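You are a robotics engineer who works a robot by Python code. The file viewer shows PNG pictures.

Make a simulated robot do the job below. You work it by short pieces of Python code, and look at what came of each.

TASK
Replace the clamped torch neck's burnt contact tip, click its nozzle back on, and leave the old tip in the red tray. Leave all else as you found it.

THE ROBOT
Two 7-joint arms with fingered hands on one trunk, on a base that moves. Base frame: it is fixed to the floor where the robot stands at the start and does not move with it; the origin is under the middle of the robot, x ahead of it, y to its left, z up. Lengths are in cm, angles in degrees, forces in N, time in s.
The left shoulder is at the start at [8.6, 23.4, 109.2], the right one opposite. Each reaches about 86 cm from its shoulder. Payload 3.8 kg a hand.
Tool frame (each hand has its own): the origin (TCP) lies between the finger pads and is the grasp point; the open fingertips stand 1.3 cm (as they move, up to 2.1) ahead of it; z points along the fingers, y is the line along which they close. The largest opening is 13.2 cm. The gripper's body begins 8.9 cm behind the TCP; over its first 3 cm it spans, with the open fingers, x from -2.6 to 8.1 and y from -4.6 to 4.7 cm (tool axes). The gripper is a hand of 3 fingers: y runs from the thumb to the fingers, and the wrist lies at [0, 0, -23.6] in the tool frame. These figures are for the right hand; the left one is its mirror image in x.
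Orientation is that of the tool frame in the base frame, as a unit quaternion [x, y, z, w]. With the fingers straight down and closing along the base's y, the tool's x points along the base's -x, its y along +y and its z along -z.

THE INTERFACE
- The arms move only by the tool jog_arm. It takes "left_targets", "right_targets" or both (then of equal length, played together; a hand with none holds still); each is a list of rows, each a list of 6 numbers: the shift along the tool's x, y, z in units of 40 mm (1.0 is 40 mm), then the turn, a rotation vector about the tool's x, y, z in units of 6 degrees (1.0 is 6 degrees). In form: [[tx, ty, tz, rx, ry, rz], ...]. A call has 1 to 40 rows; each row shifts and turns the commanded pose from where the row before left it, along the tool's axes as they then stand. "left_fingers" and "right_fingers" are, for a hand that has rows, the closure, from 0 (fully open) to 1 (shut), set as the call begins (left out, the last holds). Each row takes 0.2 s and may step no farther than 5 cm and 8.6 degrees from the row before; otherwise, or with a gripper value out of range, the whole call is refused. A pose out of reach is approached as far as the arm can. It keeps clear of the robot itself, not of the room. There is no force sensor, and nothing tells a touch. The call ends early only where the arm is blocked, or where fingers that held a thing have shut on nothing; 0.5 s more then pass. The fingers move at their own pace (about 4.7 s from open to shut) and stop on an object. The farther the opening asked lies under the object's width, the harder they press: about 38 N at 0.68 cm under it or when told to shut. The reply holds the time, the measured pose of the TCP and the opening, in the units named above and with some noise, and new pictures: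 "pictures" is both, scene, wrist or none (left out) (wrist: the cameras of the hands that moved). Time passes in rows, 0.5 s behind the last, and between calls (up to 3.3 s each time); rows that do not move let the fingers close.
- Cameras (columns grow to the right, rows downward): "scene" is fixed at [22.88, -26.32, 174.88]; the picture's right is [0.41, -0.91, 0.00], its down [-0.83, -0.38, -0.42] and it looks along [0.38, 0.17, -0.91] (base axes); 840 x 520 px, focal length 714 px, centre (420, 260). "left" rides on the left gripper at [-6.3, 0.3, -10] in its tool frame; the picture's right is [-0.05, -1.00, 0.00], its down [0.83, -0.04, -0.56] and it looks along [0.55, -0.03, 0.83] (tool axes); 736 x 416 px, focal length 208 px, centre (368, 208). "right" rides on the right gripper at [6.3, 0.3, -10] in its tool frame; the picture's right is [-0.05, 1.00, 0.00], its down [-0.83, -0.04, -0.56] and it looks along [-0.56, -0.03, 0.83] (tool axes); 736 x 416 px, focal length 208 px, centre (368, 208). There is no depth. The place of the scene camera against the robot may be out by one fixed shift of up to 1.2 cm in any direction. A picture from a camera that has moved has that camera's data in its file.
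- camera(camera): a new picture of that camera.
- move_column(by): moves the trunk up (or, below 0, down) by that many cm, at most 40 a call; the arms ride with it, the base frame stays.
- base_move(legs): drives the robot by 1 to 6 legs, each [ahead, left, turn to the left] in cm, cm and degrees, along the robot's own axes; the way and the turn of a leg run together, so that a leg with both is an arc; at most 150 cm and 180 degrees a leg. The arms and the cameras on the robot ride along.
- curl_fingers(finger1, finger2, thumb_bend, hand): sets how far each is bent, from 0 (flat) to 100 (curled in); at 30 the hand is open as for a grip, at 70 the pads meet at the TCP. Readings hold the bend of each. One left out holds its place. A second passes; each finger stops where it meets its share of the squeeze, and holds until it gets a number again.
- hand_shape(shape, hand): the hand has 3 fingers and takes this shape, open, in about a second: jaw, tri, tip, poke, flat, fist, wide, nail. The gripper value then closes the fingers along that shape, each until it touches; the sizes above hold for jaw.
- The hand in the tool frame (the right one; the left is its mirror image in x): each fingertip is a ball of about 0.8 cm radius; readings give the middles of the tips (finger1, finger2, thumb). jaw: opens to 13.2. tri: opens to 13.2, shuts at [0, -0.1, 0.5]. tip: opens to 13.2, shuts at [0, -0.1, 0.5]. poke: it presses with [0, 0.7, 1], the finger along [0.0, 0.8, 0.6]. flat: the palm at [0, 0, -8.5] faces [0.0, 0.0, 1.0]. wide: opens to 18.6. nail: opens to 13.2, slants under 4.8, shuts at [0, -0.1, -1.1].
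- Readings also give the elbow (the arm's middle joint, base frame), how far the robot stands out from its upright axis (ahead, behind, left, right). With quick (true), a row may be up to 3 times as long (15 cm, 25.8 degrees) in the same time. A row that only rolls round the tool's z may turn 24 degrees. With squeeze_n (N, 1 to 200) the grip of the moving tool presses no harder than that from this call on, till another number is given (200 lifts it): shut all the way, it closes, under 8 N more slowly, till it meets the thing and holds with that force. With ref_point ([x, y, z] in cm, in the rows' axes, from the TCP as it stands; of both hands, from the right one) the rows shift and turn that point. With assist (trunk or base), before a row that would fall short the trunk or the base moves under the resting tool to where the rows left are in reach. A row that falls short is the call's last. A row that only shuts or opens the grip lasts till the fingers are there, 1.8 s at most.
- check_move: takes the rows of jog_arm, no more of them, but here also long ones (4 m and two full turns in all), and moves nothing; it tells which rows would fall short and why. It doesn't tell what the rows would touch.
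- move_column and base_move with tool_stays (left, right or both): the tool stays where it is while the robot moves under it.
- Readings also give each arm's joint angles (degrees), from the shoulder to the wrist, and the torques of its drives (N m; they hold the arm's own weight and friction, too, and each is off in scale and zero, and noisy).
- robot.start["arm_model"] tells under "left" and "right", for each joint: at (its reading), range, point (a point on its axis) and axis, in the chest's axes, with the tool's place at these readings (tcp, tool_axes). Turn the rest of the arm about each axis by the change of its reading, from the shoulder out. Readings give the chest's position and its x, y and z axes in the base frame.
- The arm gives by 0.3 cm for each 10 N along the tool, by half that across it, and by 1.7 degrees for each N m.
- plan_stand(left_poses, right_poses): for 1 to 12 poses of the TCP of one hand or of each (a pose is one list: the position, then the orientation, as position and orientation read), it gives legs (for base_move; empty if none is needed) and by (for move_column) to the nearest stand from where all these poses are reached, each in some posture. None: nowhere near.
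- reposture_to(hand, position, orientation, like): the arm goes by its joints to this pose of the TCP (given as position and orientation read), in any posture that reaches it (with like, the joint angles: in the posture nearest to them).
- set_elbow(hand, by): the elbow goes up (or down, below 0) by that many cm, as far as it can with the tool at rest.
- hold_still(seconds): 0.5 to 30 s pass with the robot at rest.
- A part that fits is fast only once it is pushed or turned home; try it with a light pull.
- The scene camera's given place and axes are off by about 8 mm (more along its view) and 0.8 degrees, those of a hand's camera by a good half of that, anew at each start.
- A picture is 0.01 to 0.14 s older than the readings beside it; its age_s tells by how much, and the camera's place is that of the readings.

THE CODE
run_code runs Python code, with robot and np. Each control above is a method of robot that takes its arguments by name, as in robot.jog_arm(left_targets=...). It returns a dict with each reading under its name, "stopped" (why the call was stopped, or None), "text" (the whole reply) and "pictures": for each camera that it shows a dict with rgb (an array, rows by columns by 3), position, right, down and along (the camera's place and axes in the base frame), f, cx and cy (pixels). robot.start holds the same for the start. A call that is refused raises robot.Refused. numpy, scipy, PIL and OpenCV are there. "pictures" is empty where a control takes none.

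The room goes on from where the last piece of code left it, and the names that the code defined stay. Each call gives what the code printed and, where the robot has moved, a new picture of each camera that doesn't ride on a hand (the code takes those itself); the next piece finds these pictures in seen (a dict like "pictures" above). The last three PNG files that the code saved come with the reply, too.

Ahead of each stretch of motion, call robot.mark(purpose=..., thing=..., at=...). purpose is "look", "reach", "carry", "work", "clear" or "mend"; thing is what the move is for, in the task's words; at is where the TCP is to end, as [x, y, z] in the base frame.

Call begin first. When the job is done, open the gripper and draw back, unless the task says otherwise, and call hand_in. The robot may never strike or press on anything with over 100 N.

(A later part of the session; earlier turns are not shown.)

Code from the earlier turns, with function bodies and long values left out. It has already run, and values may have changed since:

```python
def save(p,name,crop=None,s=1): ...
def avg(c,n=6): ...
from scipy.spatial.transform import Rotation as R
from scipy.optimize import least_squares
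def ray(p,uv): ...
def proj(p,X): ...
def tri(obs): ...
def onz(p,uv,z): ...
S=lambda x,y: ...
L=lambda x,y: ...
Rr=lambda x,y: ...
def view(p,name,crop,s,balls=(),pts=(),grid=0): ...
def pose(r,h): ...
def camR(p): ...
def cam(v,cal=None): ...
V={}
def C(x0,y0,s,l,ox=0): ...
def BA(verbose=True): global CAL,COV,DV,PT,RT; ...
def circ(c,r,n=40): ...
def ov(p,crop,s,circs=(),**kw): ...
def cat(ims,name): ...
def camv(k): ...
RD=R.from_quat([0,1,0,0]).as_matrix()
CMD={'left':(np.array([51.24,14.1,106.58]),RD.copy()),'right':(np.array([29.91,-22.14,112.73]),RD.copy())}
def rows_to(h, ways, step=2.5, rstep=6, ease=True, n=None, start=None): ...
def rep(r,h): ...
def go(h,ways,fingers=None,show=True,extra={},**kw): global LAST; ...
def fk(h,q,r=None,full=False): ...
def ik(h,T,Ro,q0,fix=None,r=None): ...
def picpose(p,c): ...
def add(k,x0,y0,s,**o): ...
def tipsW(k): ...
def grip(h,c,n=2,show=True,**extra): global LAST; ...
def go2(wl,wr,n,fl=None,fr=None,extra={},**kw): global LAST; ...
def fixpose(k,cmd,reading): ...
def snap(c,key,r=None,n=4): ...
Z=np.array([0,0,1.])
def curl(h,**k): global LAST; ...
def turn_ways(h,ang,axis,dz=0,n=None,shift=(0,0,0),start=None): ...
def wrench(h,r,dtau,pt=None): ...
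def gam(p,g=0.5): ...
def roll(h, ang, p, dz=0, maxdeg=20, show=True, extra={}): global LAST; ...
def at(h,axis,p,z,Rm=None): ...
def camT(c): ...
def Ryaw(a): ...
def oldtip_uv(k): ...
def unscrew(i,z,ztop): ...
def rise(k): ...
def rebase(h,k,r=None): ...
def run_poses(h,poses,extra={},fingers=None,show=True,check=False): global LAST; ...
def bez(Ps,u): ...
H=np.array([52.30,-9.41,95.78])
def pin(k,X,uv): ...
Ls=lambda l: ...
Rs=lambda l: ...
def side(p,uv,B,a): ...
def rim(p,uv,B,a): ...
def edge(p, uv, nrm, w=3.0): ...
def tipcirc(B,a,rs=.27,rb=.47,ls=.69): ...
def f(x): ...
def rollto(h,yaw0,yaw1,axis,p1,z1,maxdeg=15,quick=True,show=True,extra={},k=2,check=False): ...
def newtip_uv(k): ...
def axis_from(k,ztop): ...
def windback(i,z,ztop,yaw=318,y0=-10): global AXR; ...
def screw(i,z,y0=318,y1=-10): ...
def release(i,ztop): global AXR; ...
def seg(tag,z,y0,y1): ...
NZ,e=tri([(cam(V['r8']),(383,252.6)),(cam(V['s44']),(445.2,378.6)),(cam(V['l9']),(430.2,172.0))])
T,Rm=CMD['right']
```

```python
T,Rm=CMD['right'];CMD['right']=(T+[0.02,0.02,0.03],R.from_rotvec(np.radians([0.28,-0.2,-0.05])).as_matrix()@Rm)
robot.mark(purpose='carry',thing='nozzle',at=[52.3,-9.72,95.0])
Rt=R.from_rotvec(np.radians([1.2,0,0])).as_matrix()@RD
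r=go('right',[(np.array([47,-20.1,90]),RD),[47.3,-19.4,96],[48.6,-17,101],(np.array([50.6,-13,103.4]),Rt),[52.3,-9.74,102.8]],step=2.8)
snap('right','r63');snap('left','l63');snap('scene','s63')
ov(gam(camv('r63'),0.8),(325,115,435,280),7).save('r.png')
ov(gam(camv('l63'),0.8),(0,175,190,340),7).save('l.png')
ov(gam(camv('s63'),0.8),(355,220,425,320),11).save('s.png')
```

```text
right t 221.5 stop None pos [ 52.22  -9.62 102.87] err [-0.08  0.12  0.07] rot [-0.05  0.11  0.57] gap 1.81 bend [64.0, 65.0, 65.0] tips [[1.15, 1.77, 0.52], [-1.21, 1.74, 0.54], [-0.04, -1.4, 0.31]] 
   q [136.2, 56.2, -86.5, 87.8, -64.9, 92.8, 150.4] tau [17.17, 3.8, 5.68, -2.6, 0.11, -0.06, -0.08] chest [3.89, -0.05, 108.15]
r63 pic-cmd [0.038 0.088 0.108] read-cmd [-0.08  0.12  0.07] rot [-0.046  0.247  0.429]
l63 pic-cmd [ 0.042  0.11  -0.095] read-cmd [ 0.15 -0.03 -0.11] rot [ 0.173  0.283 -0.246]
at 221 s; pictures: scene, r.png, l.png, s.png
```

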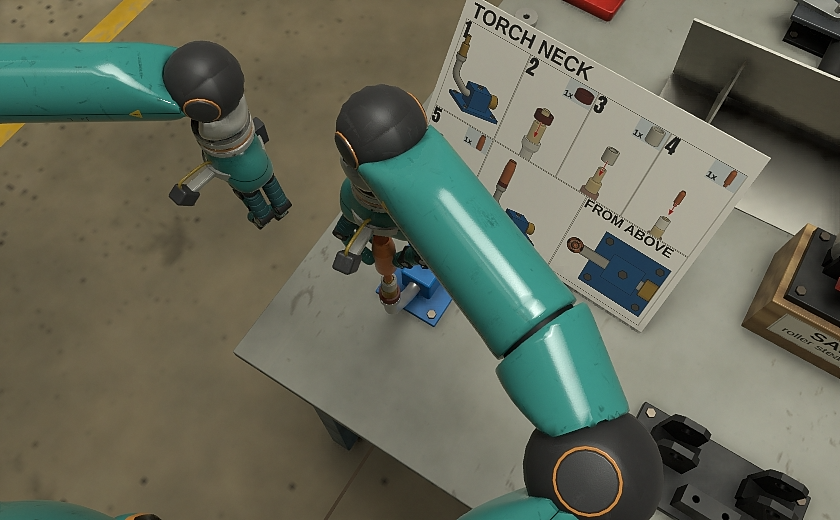

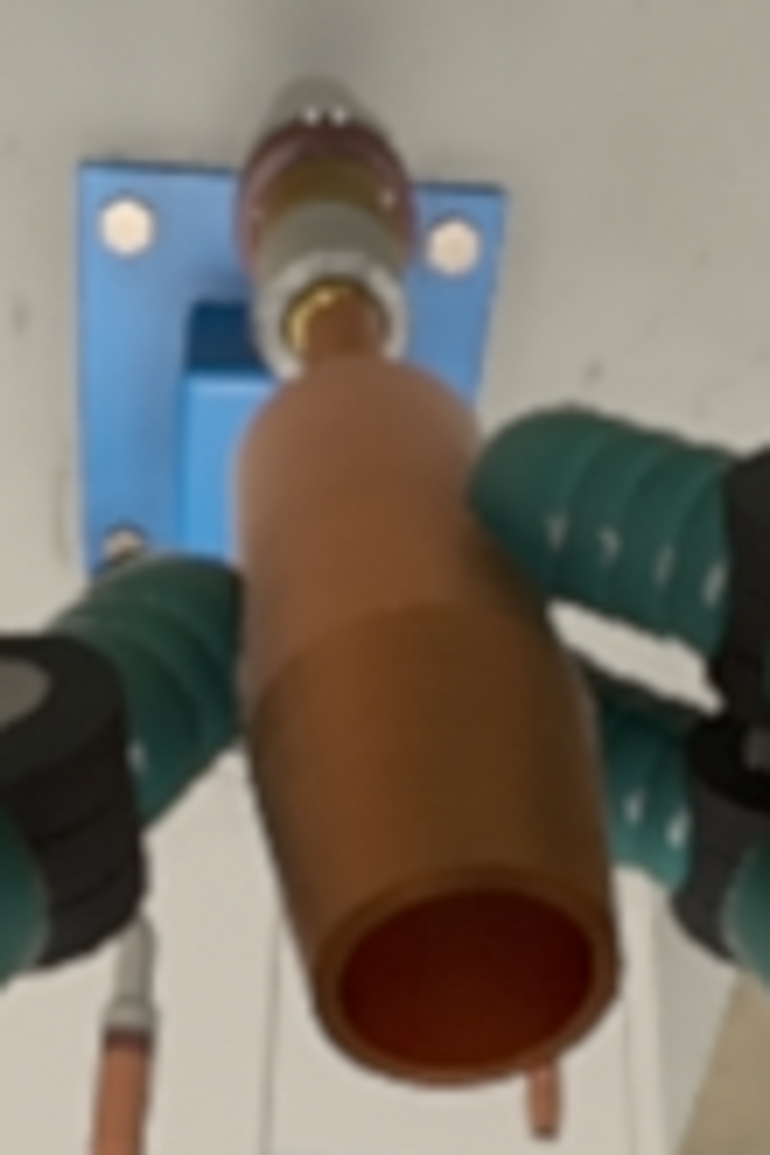

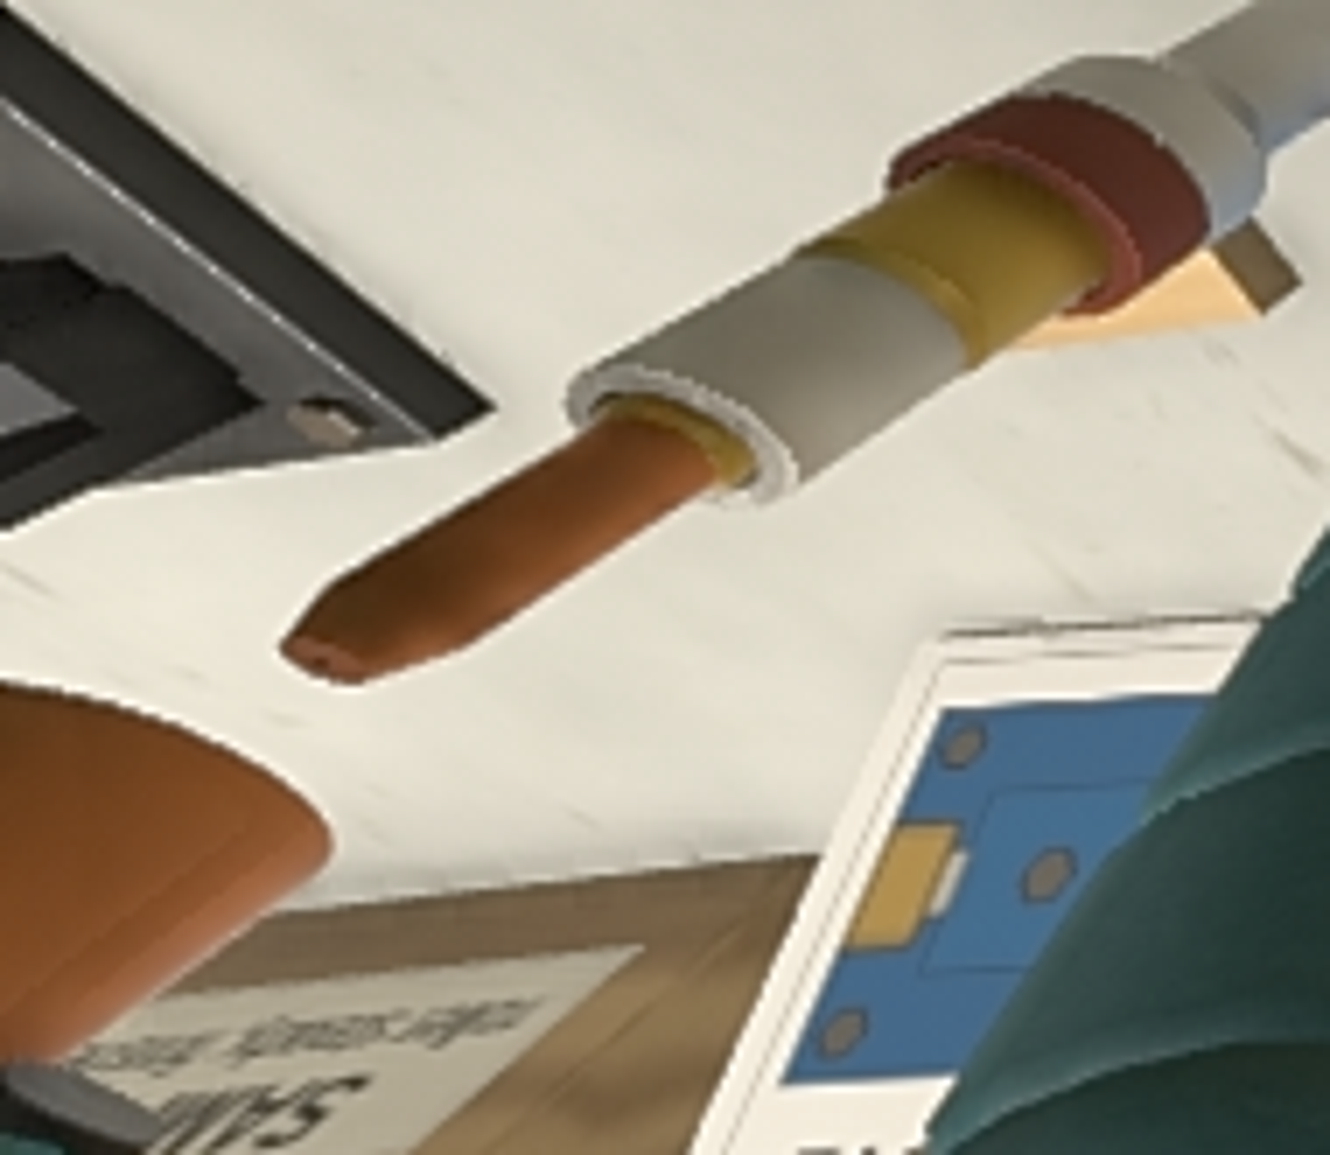

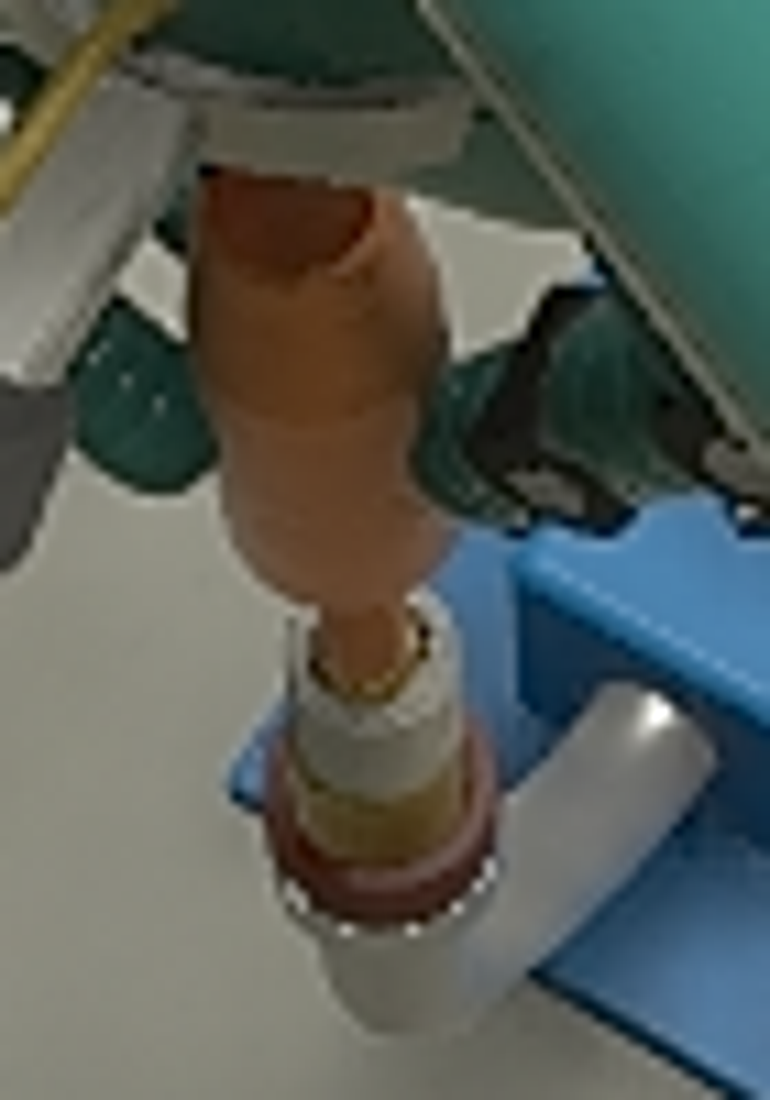

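```python
pl=pin('l63',np.array([52.30,-9.41,98.37]),(46,269.7));pr=pin('r63',np.array([52.30,-9.41,95.6]),(372.6,161.7));ps=pin('s63',H,(388.05,278.7))
A=lambda l:C(325,115,7,l);Bc=lambda l:C(0,175,7,l);Cc=lambda l:C(355,220,11,l)
sd=[(pr,edge(pr,uv,(1,0),2)) for uv in A([(236,490),(238,530),(484,440),(245,750)])]+[(pl,edge(pl,uv,(.55,.83))) for uv in Bc([(300,893),(200,962),(110,1027)])]+[(ps,edge(ps,uv,(1,0),2)) for uv in Cc([(188,310),(220,500),(445,310)])]
rm=[(pr,uv) for uv in A([(358,353),(290,383),(430,378)])]+[(pl,uv) for uv in Bc([(10,682),(100,698),(200,730),(280,772),(330,835)])]+[(ps,uv) for uv in Cc([(260,578),(300,603),(420,585)])]
def f(x):
    B=x[:3];a=np.array([x[3],x[4],1]);a/=np.linalg.norm(a)
    return [side(p,uv,B,a)-x[5] for p,uv in sd]+[rim(p,uv,B,a)-x[5]+.02 for p,uv in rm]+list((proj(pr,B+a*x[6])-(391.7,255.2))/22)+[(x[6]-6.85)*.2]
s=least_squares(f,[52.3,-9.4,99.4,0,0,1.27,6.9]);print(s.x,s.fun)
B=s.x[:3];a=np.r_[s.x[3:5],1];a/=np.linalg.norm(a);print('bottom-axis',B-H,'tilt',np.degrees(a[:2]))
```

```text
l63 shift [ 0.045  0.032 -0.056]
r63 shift [0.047 0.065 0.021]
s63 shift [ 0.075 -0.002  0.027]
[52.304 -9.316 99.62   0.005  0.033  1.272  6.785] [-0.033 -0.028  0.074 -0.016  0.117 -0.012 -0.05  -0.05  -0.039  0.039
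  0.057 -0.017 -0.028  0.013  0.005  0.013 -0.003 -0.075 -0.031  0.007
  0.058 -0.037  0.011 -0.013]
bottom-axis [0.004 0.094 3.84 ] tilt [0.286 1.887]
at 221 s; pictures: none, as the robot has not moved
```

```python
s=least_squares(f,s.x,loss='cauchy',f_scale=0.025);print(s.x)
B=s.x[:3]
T,Rm=CMD['right'];Tt=V['r63']['pose'][0]+[0.047,0.065,0.021]
Q=R.from_rotvec(np.radians([2.2,-0.15,0])).as_matrix()
Tn=T+(B+Q@(Tt-B)-Tt)+np.array([52.30-B[0],-9.41-B[1],0]);print(T,Tn)
r=go('right',[(Tn-0.8*Z,Q@Rm),Tn-3.7*Z],n=6)
snap('right','r64');snap('left','l64');snap('scene','s64')
tn0=np.array([17.2,3.7,5.5,-2.2,0.05,0,-0.06])
print(wrench('right',r,np.array(r['right_joint torques'])-tn0))
ov(gam(camv('r64'),0.8),(325,115,435,280),7).save('r.png')
ov(gam(camv('l64'),0.8),(0,175,190,340),7).save('l.png')
ov(gam(camv('s64'),0.8),(355,220,425,320),11).save('s.png')
```

```text
[52.292 -9.327 99.599  0.006  0.032  1.239  6.8  ]
[ 52.3   -9.74 102.8 ] [ 52.3    -9.949 102.787]
right t 223.1 stop None pos [ 52.19 -10.08  99.04] err [-0.11  -0.131 -0.047] rot [0.15 0.03 0.34] gap 1.81 bend [64.0, 65.0, 65.0] tips [[1.15, 1.77, 0.52], [-1.21, 1.74, 0.54], [-0.04, -1.4, 0.31]] 
   q [132.0, 58.5, -86.7, 92.6, -67.1, 87.0, 151.2] tau [17.24, 4.35, 5.54, -2.18, 0.01, -0.08, -0.05] chest [3.89, -0.05, 108.15]
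r64 pic-cmd [ 0.051 -0.011 -0.021] read-cmd [-0.11  -0.131 -0.047] rot [0.078 0.078 0.306]
l64 pic-cmd [ 0.041  0.111 -0.095] read-cmd [ 0.15 -0.03 -0.11] rot [ 0.174  0.287 -0.237]
[-0.316 -0.116 -0.23   0.014]
at 223 s; pictures: scene, r.png, l.png, s.png
```

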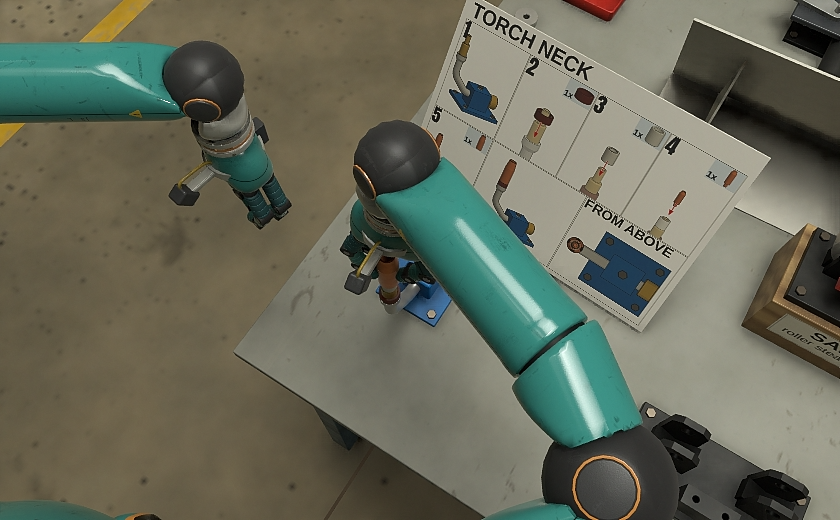

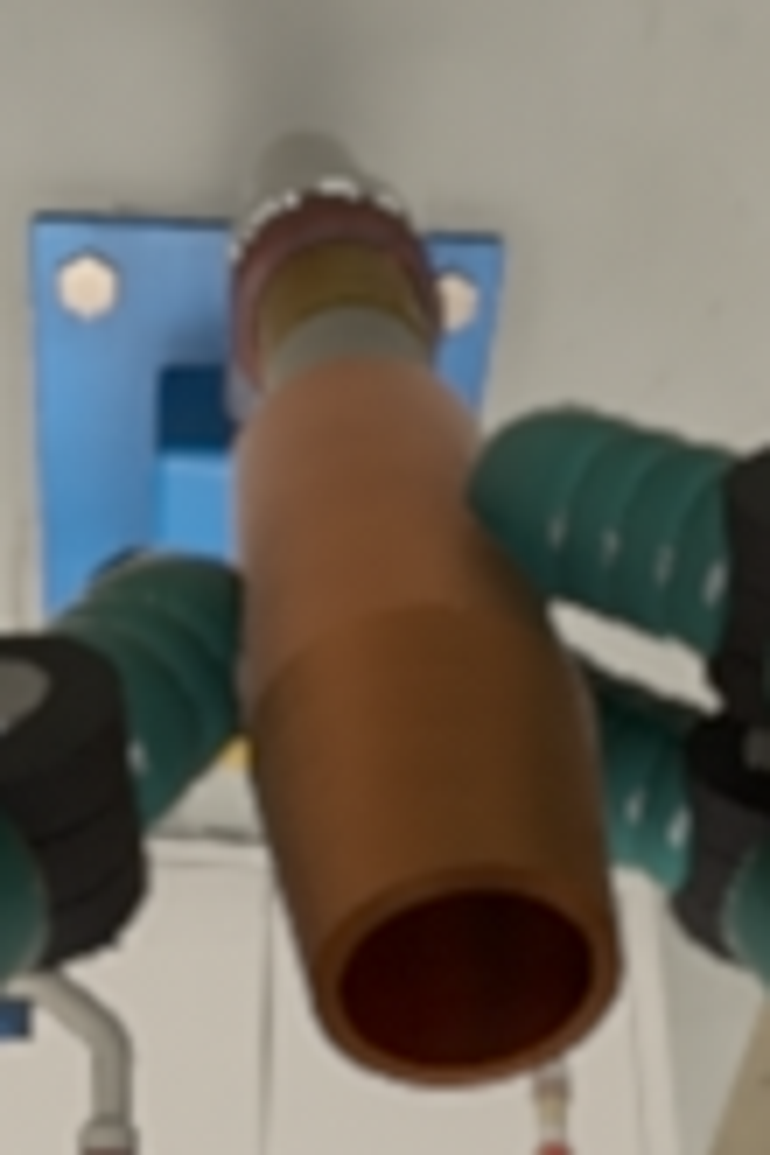

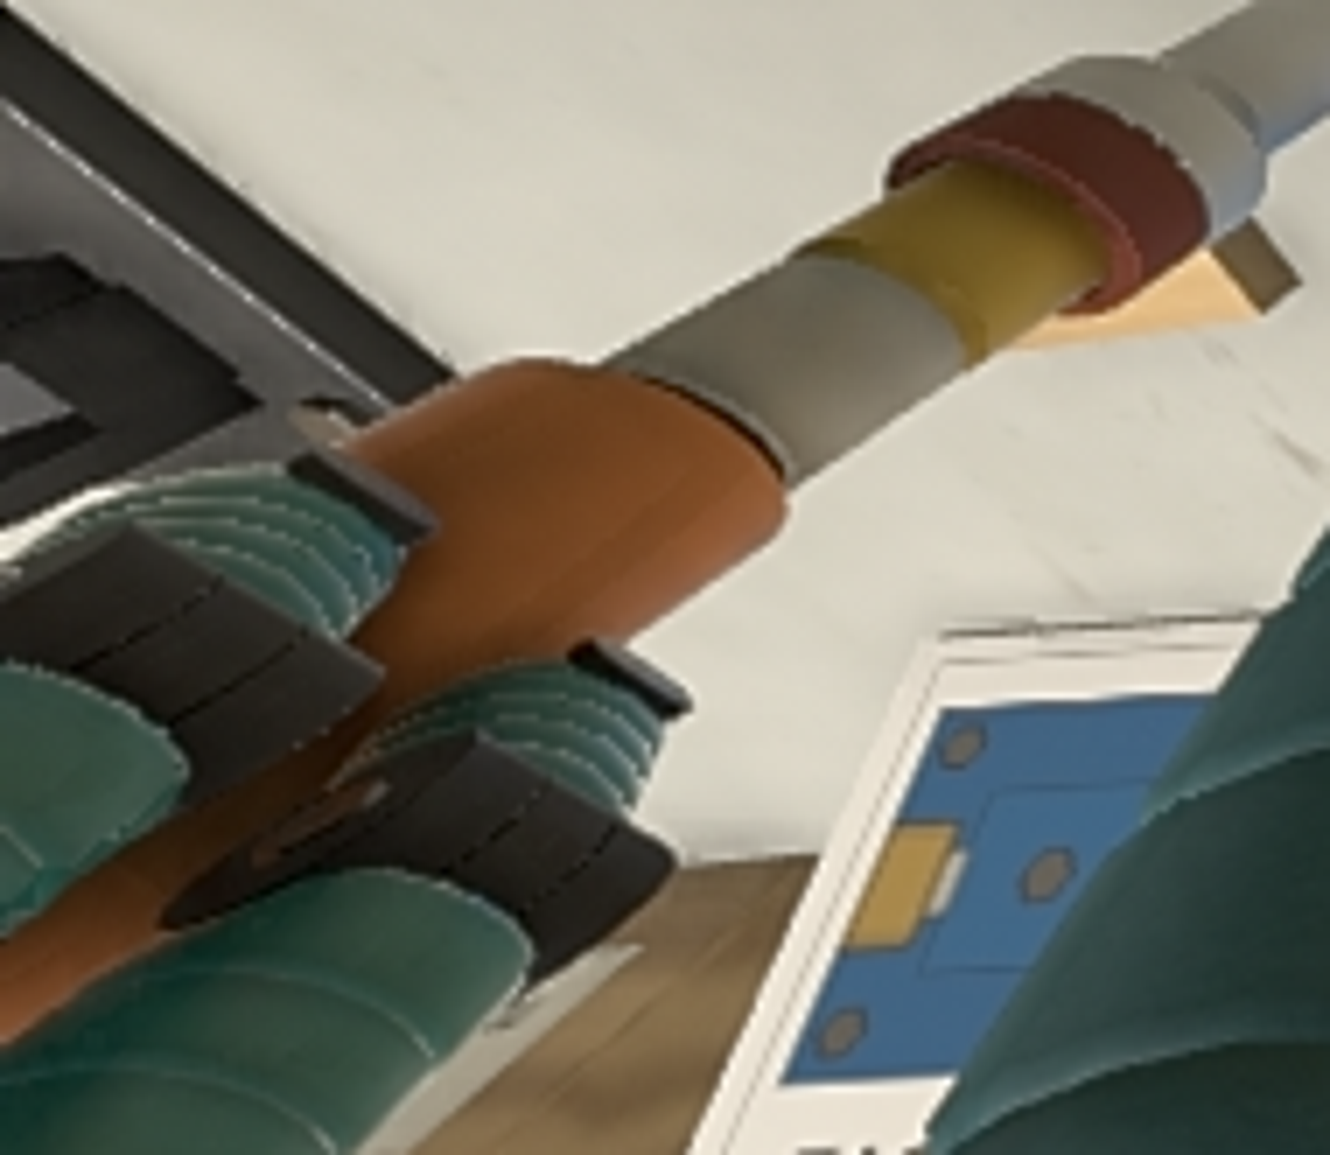

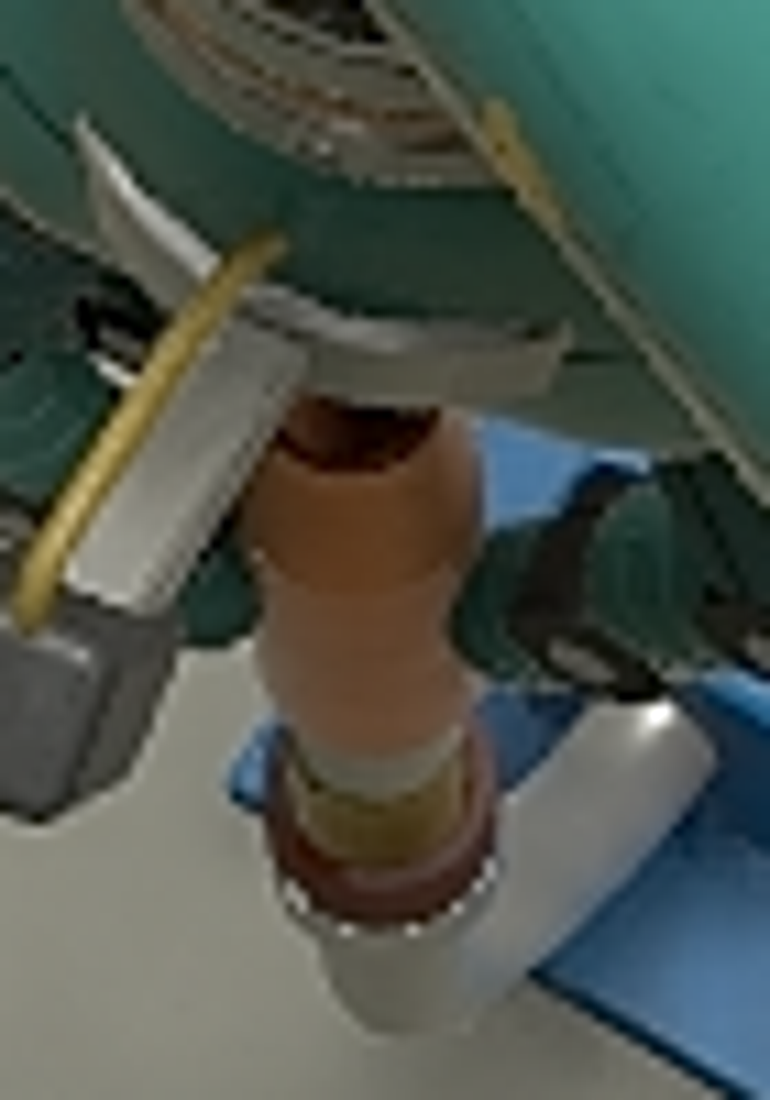

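```python
pl=pin('l64',np.array([52.30,-9.41,98.37]),(46,269.7))
E=[edge(pl,uv,(.53,.85),2) for uv in Bc([(470,375),(430,393),(740,561),(680,604)])];E2=[edge(pl,uv,(.53,.85),2) for uv in Bc([(700,312),(750,283),(880,428),(930,393)])]
for EE in(E,E2):
    s=least_squares(lambda x:[side(pl,uv,np.array([x[0],-9.41,95]),Z)-x[1] for uv in EE],[52.3,1.1]);print(s.x,s.fun)
    if EE is E: xn=s.x[0]
dx=float(np.clip(52.30-xn,-0.15,0.15));print(dx)
T=CMD['right'][0]
r=go('right',[T+[dx,0,-0.25],T+[dx,0,-3.5]],n=7)
snap('right','r65');snap('left','l65');snap('scene','s65')
print(wrench('right',r,np.array(r['right_joint torques'])-tn0))
ov(gam(camv('r65'),0.8),(325,115,435,280),7).save('r.png')
ov(gam(camv('l65'),0.8),(0,175,190,340),7).save('l.png')
```

```text
l64 shift [ 0.042  0.032 -0.056]
[52.213  1.284] [-0.022  0.022  0.005 -0.005]
[52.307  0.939] [-0.001  0.001 -0.002  0.002]
0.08718862483336665
right t 224.9 stop None pos [52.59 -9.99 95.81] err [ 0.203 -0.041  0.223] rot [0.27 0.03 0.34] gap 1.81 bend [64.0, 65.0, 65.0] tips [[1.15, 1.77, 0.52], [-1.21, 1.74, 0.54], [-0.04, -1.4, 0.31]] 
   q [129.0, 58.2, -87.7, 94.2, -69.4, 83.7, 151.8] tau [14.88, 4.76, 4.18, -2.03, -0.76, 0.17, -0.02] chest [3.86, -0.03, 108.16]
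r65 pic-cmd [ 0.106 -0.085  0.149] read-cmd [ 0.203 -0.041  0.223] rot [0.253 0.178 0.447]
l65 pic-cmd [ 0.012  0.139 -0.104] read-cmd [ 0.12  0.   -0.12] rot [ 0.161  0.281 -0.236]
[-2.618  1.965  4.161  0.031]
at 225 s; pictures: scene, r.png, l.png
```

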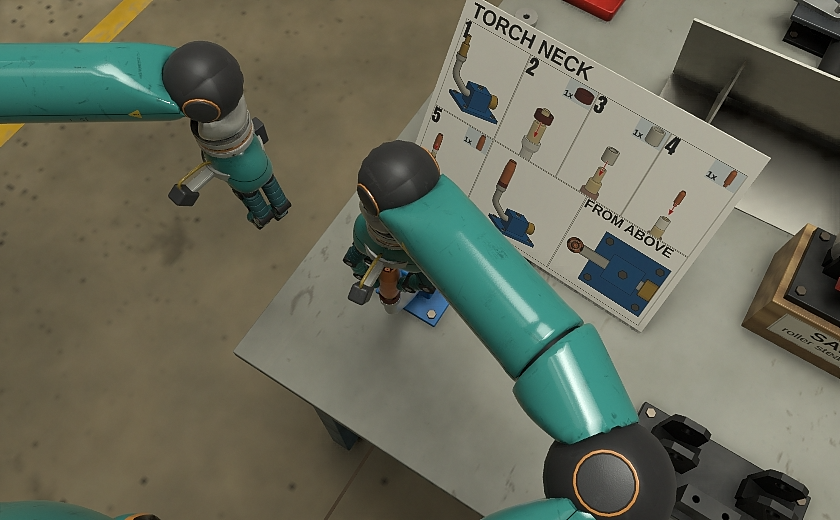

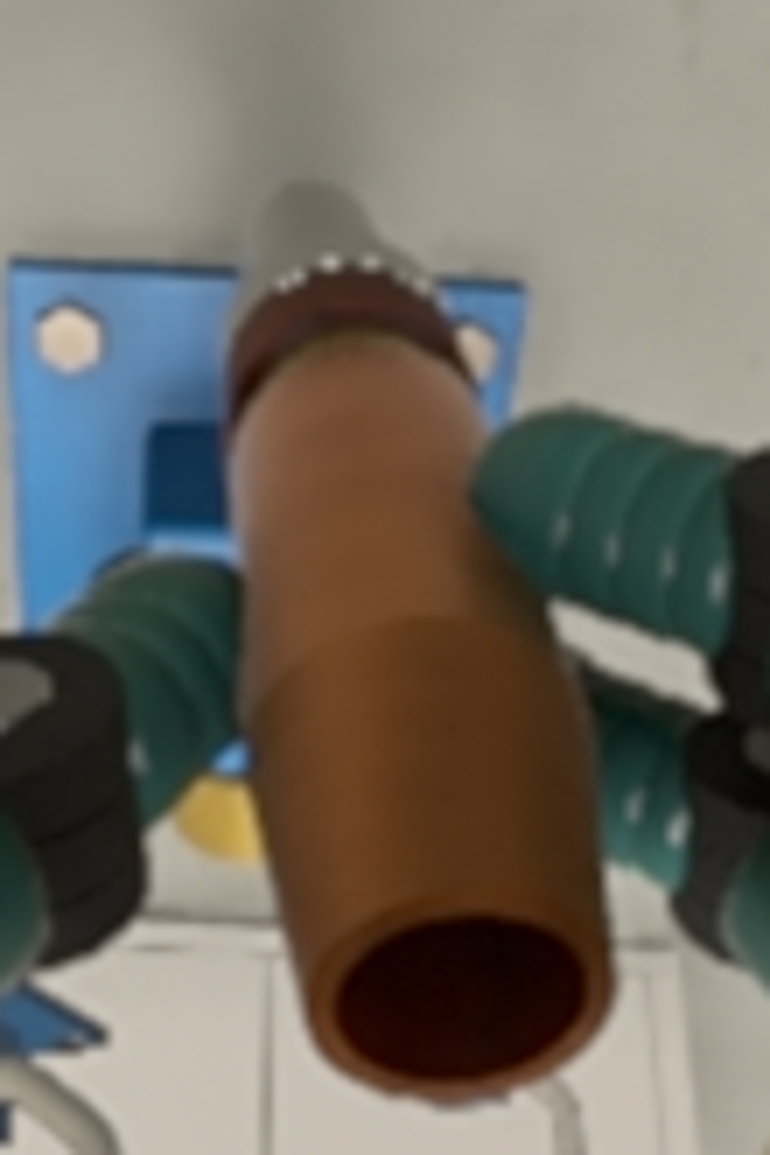

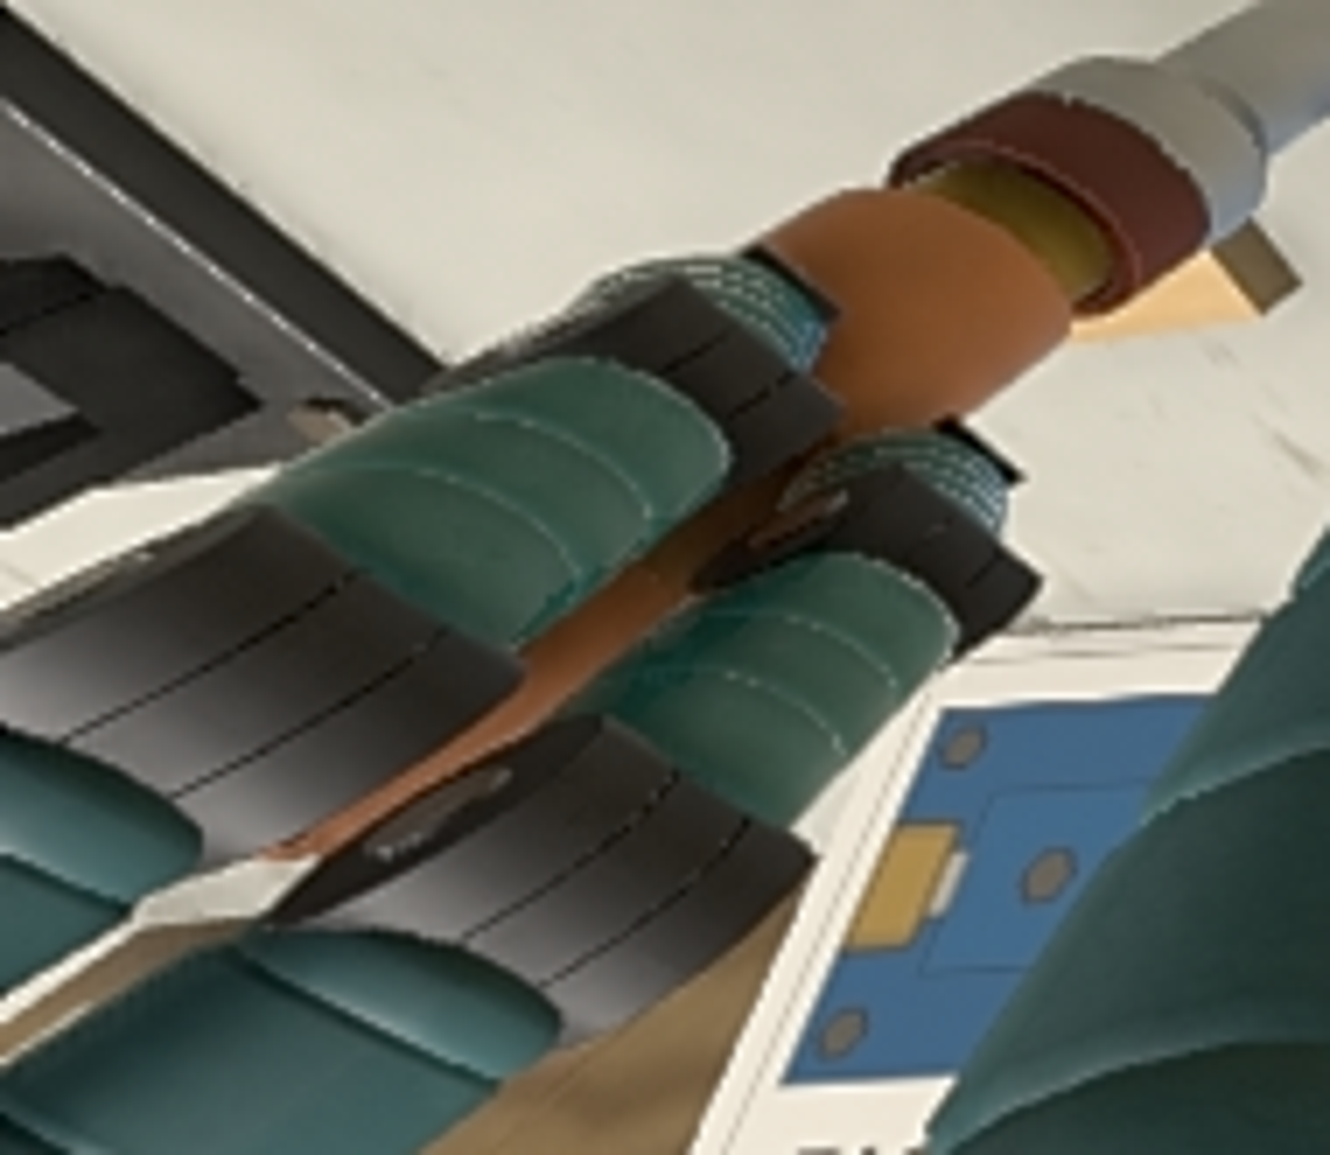

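```python
robot.mark(purpose='work',thing='nozzle',at=[52.3,-9.9,94.8])
T=CMD['right'][0]
r=go('right',[T+[-0.2,0.06,-0.05],T+[-0.2,0.06,-1.05]],n=5,ease=False)
snap('right','r66');snap('left','l66');snap('scene','s66')
print(wrench('right',r,np.array(r['right_joint torques'])-tn0))
ov(gam(camv('r66'),0.8),(325,115,435,280),7).save('r.png')
ov(gam(camv('l66'),0.8),(90,175,190,260),12).save('l.png')
```

```text
right t 226.1 stop None pos [52.39 -9.91 95.26] err [ 0.203 -0.021  0.723] rot [ 0.38 -0.32  0.45] gap 1.82 bend [65.0, 65.0, 65.0] tips [[1.16, 1.71, 0.5], [-1.22, 1.58, 0.43], [-0.01, -1.48, 0.29]] 
   q [128.5, 58.4, -87.8, 95.2, -70.3, 82.8, 152.6] tau [9.83, 1.99, 1.85, 0.01, 0.07, 0.05, 0.0] chest [3.86, 0.04, 108.22]
r66 pic-cmd [0.098 0.003 0.794] read-cmd [ 0.203 -0.021  0.723] rot [ 0.284 -0.408  0.374]
l66 pic-cmd [ 0.062  0.162 -0.025] read-cmd [ 0.09 -0.02 -0.1 ] rot [ 0.19   0.283 -0.254]
[ 0.132 -0.807 14.493  0.052]
at 226 s; pictures: scene, r.png, l.png
```

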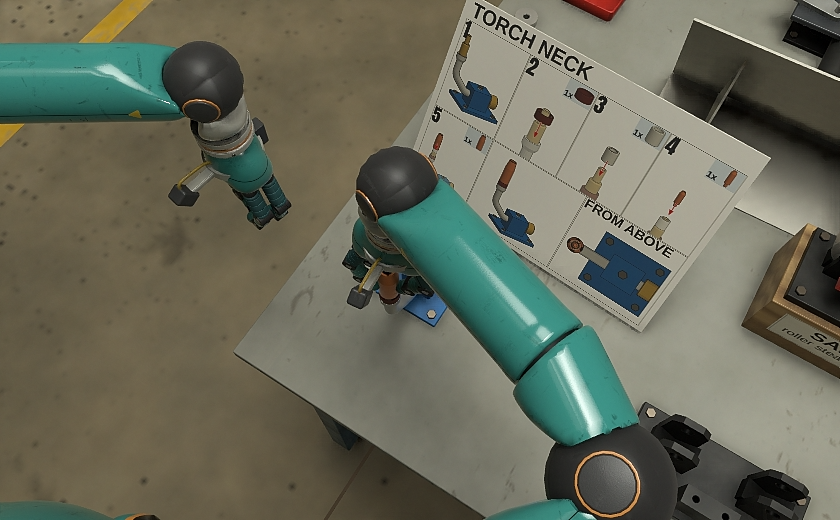

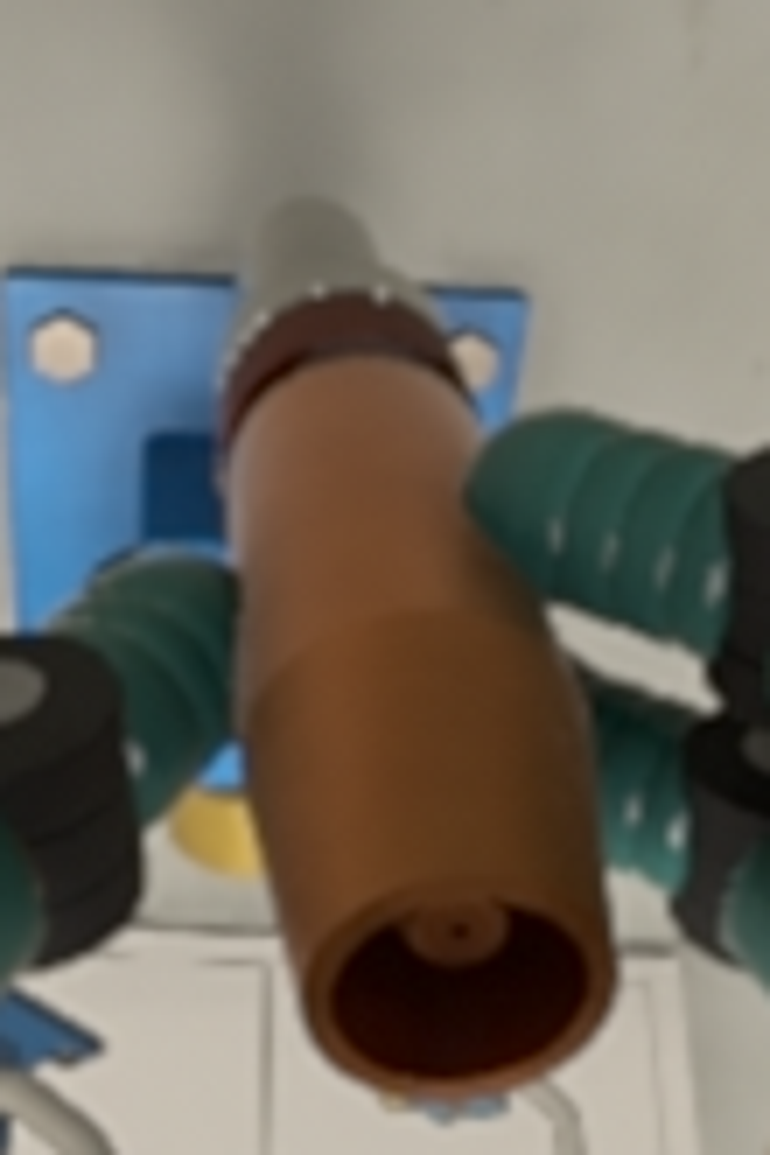

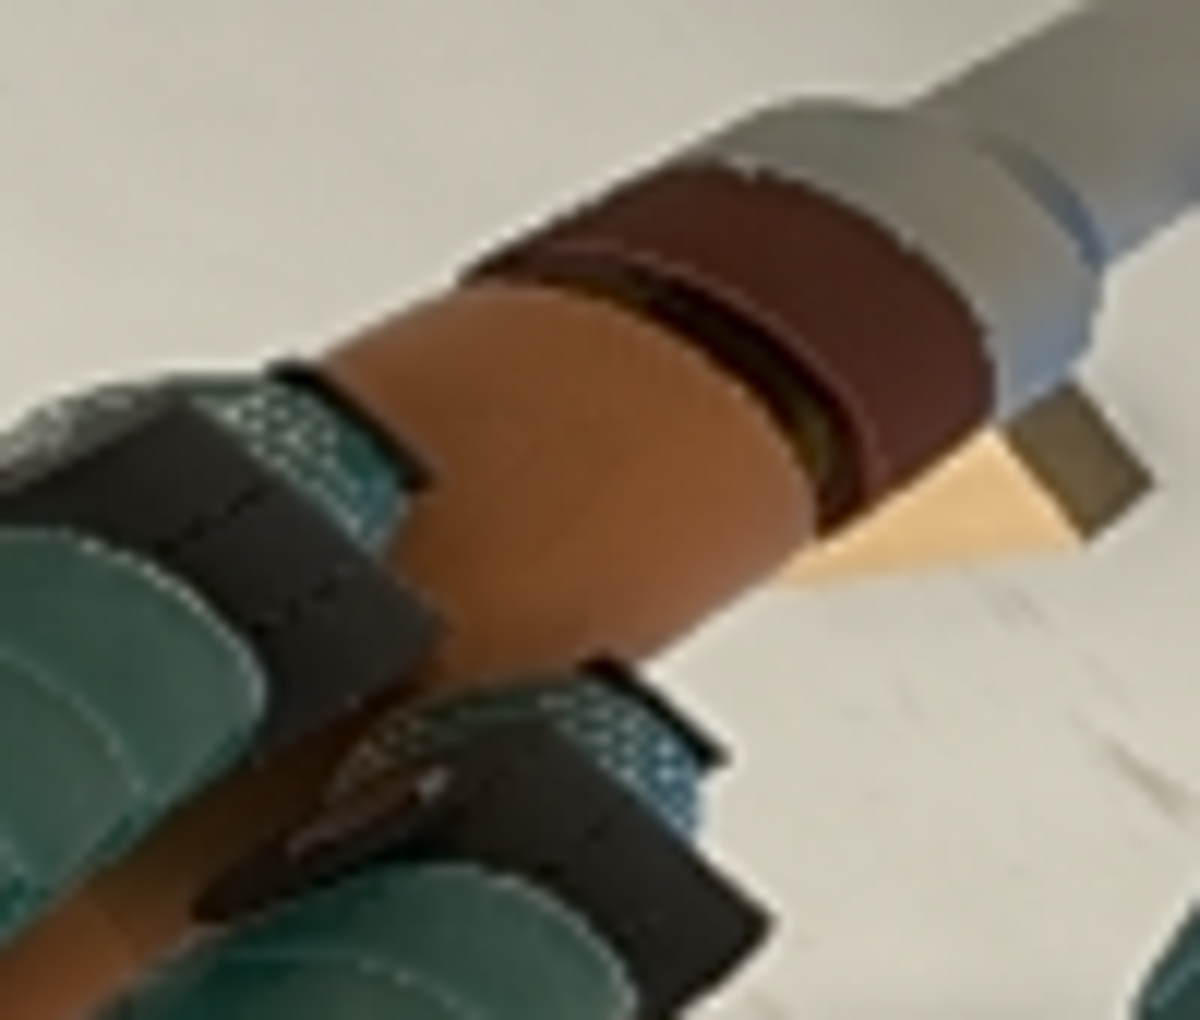

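```python
T=CMD['right'][0]
r=go('right',[T+[-0.08,0,-0.6]],n=3,ease=False)
snap('right','r67');snap('left','l67');snap('scene','s67')
print(wrench('right',r,np.array(r['right_joint torques'])-tn0))
ov(gam(camv('r67'),0.8),(325,115,435,280),7).save('r.png')
ov(gam(camv('l67'),0.8),(90,175,190,260),12).save('l.png')
```

```text
right t 227.1 stop None pos [52.3  -9.71 94.8 ] err [0.193 0.179 0.863] rot [ 0.27 -0.54  0.21] gap 1.85 bend [65.0, 65.0, 65.0] tips [[1.21, 1.73, 0.4], [-1.22, 1.58, 0.43], [-0.01, -1.48, 0.29]] 
   q [128.2, 58.4, -87.9, 95.6, -70.8, 82.2, 153.0] tau [8.49, 1.62, 1.19, 0.51, 0.61, 0.38, -0.12] chest [3.88, 0.04, 108.21]
r67 pic-cmd [ 0.228 -0.038  0.95 ] read-cmd [0.193 0.179 0.863] rot [ 0.311 -0.462  0.321]
l67 pic-cmd [ 0.079  0.162 -0.027] read-cmd [ 0.1  -0.02 -0.11] rot [ 0.193  0.295 -0.257]
[ 2.656 -0.673 16.231 -0.056]
at 227 s; pictures: scene, r.png, l.png
```

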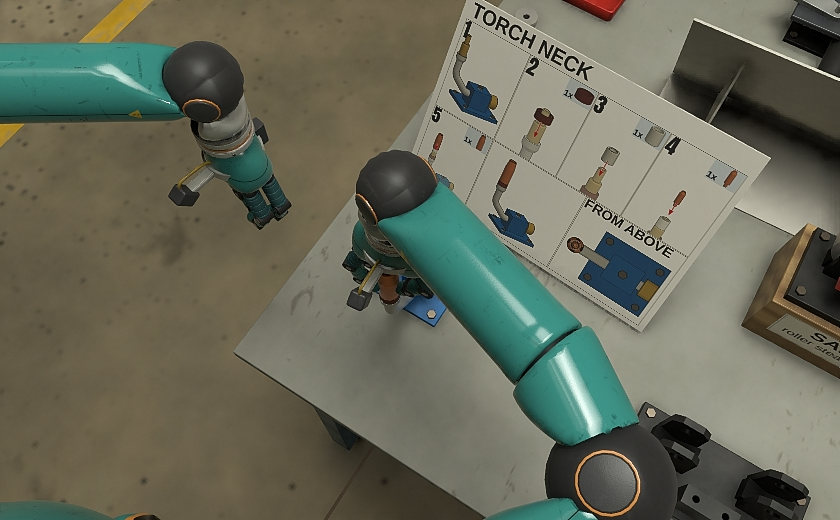

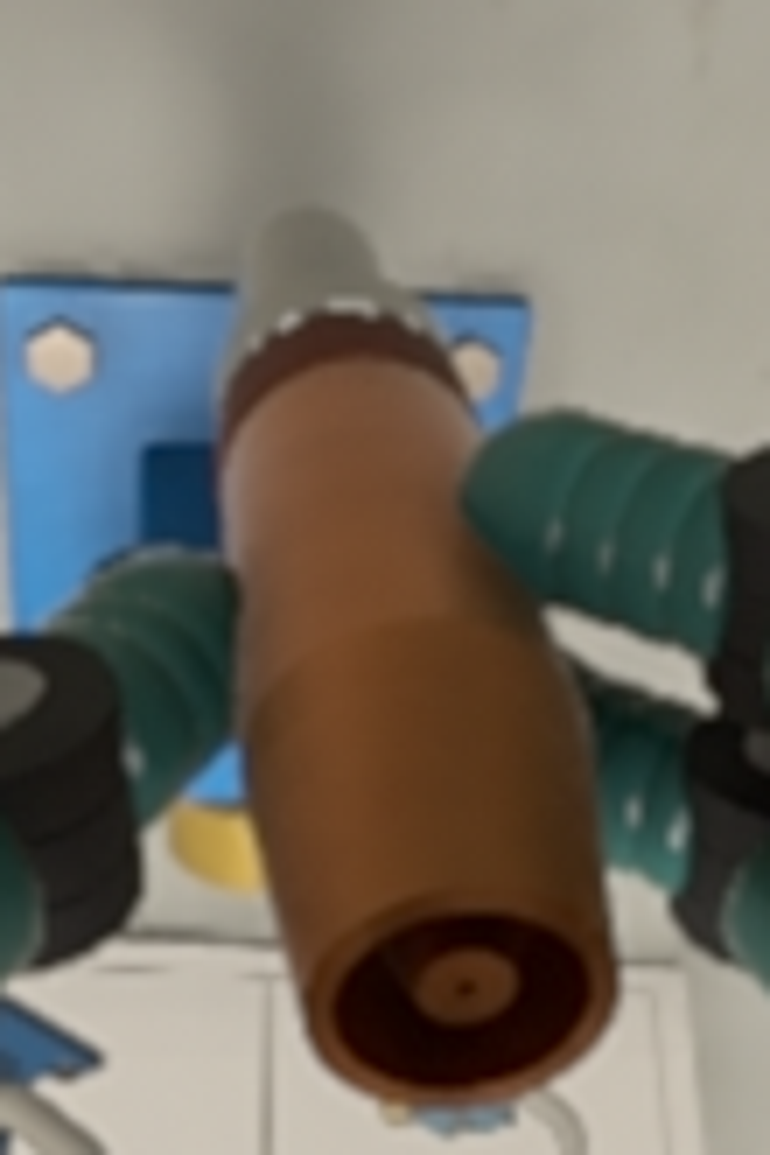

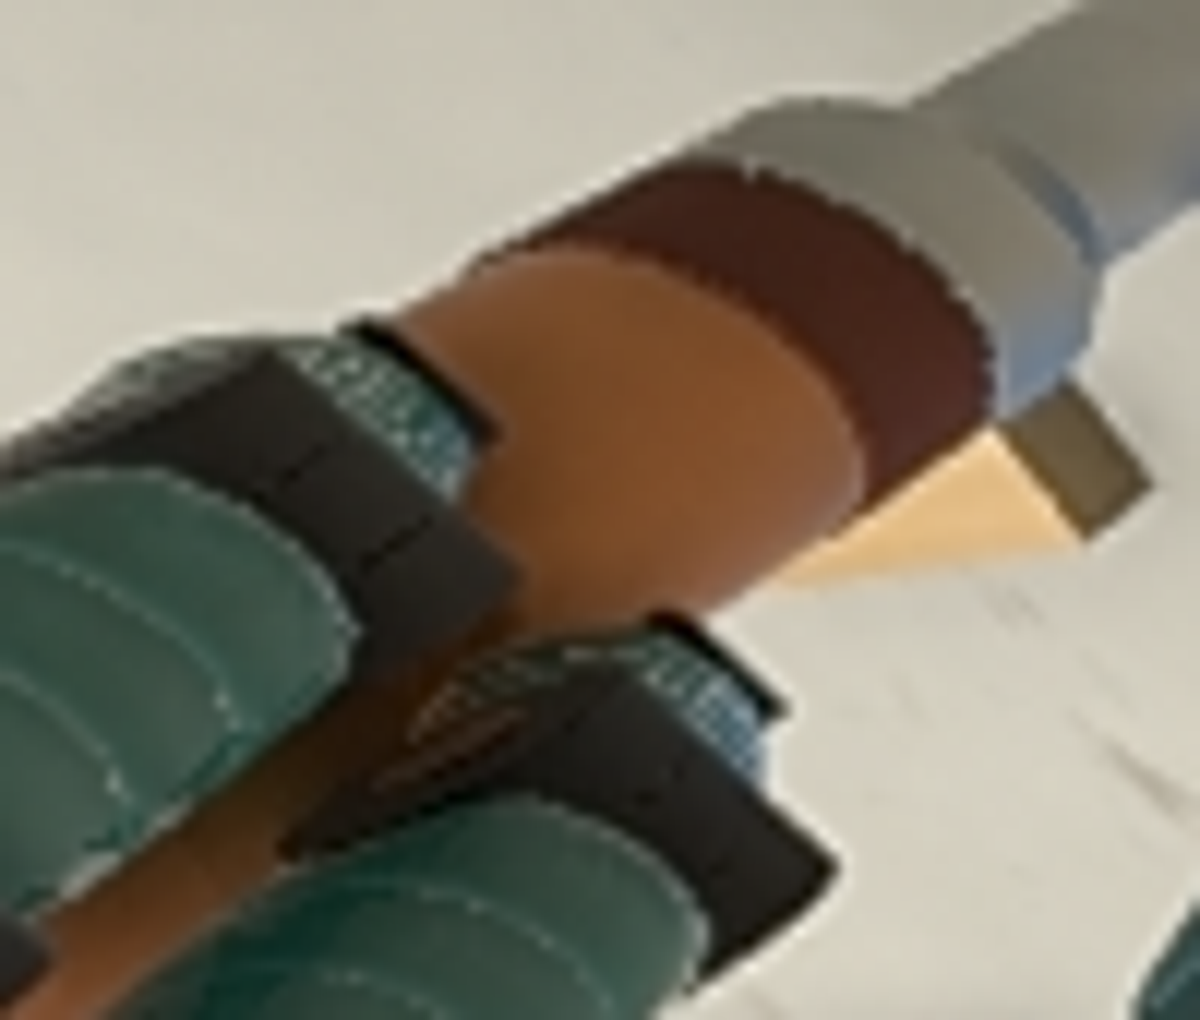

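```python
T=CMD['right'][0]
r=go('right',[T+[0.18,0.02,0.86]],n=3,ease=False)
snap('right','r68');snap('left','l68');snap('scene','s68')
print(wrench('right',r,np.array(r['right_joint torques'])-tn0))
cat([ov(gam(camv(k),0.8),(345,150,425,280),7) for k in('r67','r68')],'r.png')
ov(gam(camv('l68'),0.8),(90,175,190,260),12).save('l.png')
```

```text
right t 228.1 stop None pos [52.27 -9.84 94.83] err [-0.017  0.029  0.033] rot [ 0.15 -0.21  0.45] gap 1.84 bend [65.0, 65.0, 65.0] tips [[1.21, 1.73, 0.4], [-1.22, 1.58, 0.43], [-0.01, -1.48, 0.29]] 
   q [128.3, 58.1, -87.9, 95.2, -70.4, 82.8, 152.7] tau [15.95, 4.34, 4.52, -0.96, 0.27, 0.46, -0.02] chest [3.88, -0.02, 108.32]
r68 pic-cmd [ 0.026 -0.037  0.109] read-cmd [-0.017  0.029  0.033] rot [ 0.045 -0.108  0.39 ]
l68 pic-cmd [ 0.109  0.173 -0.007] read-cmd [ 0.13 -0.01 -0.08] rot [ 0.193  0.297 -0.254]
[1.775 1.261 1.908 0.036]
at 228 s; pictures: scene, r.png, l.png
```

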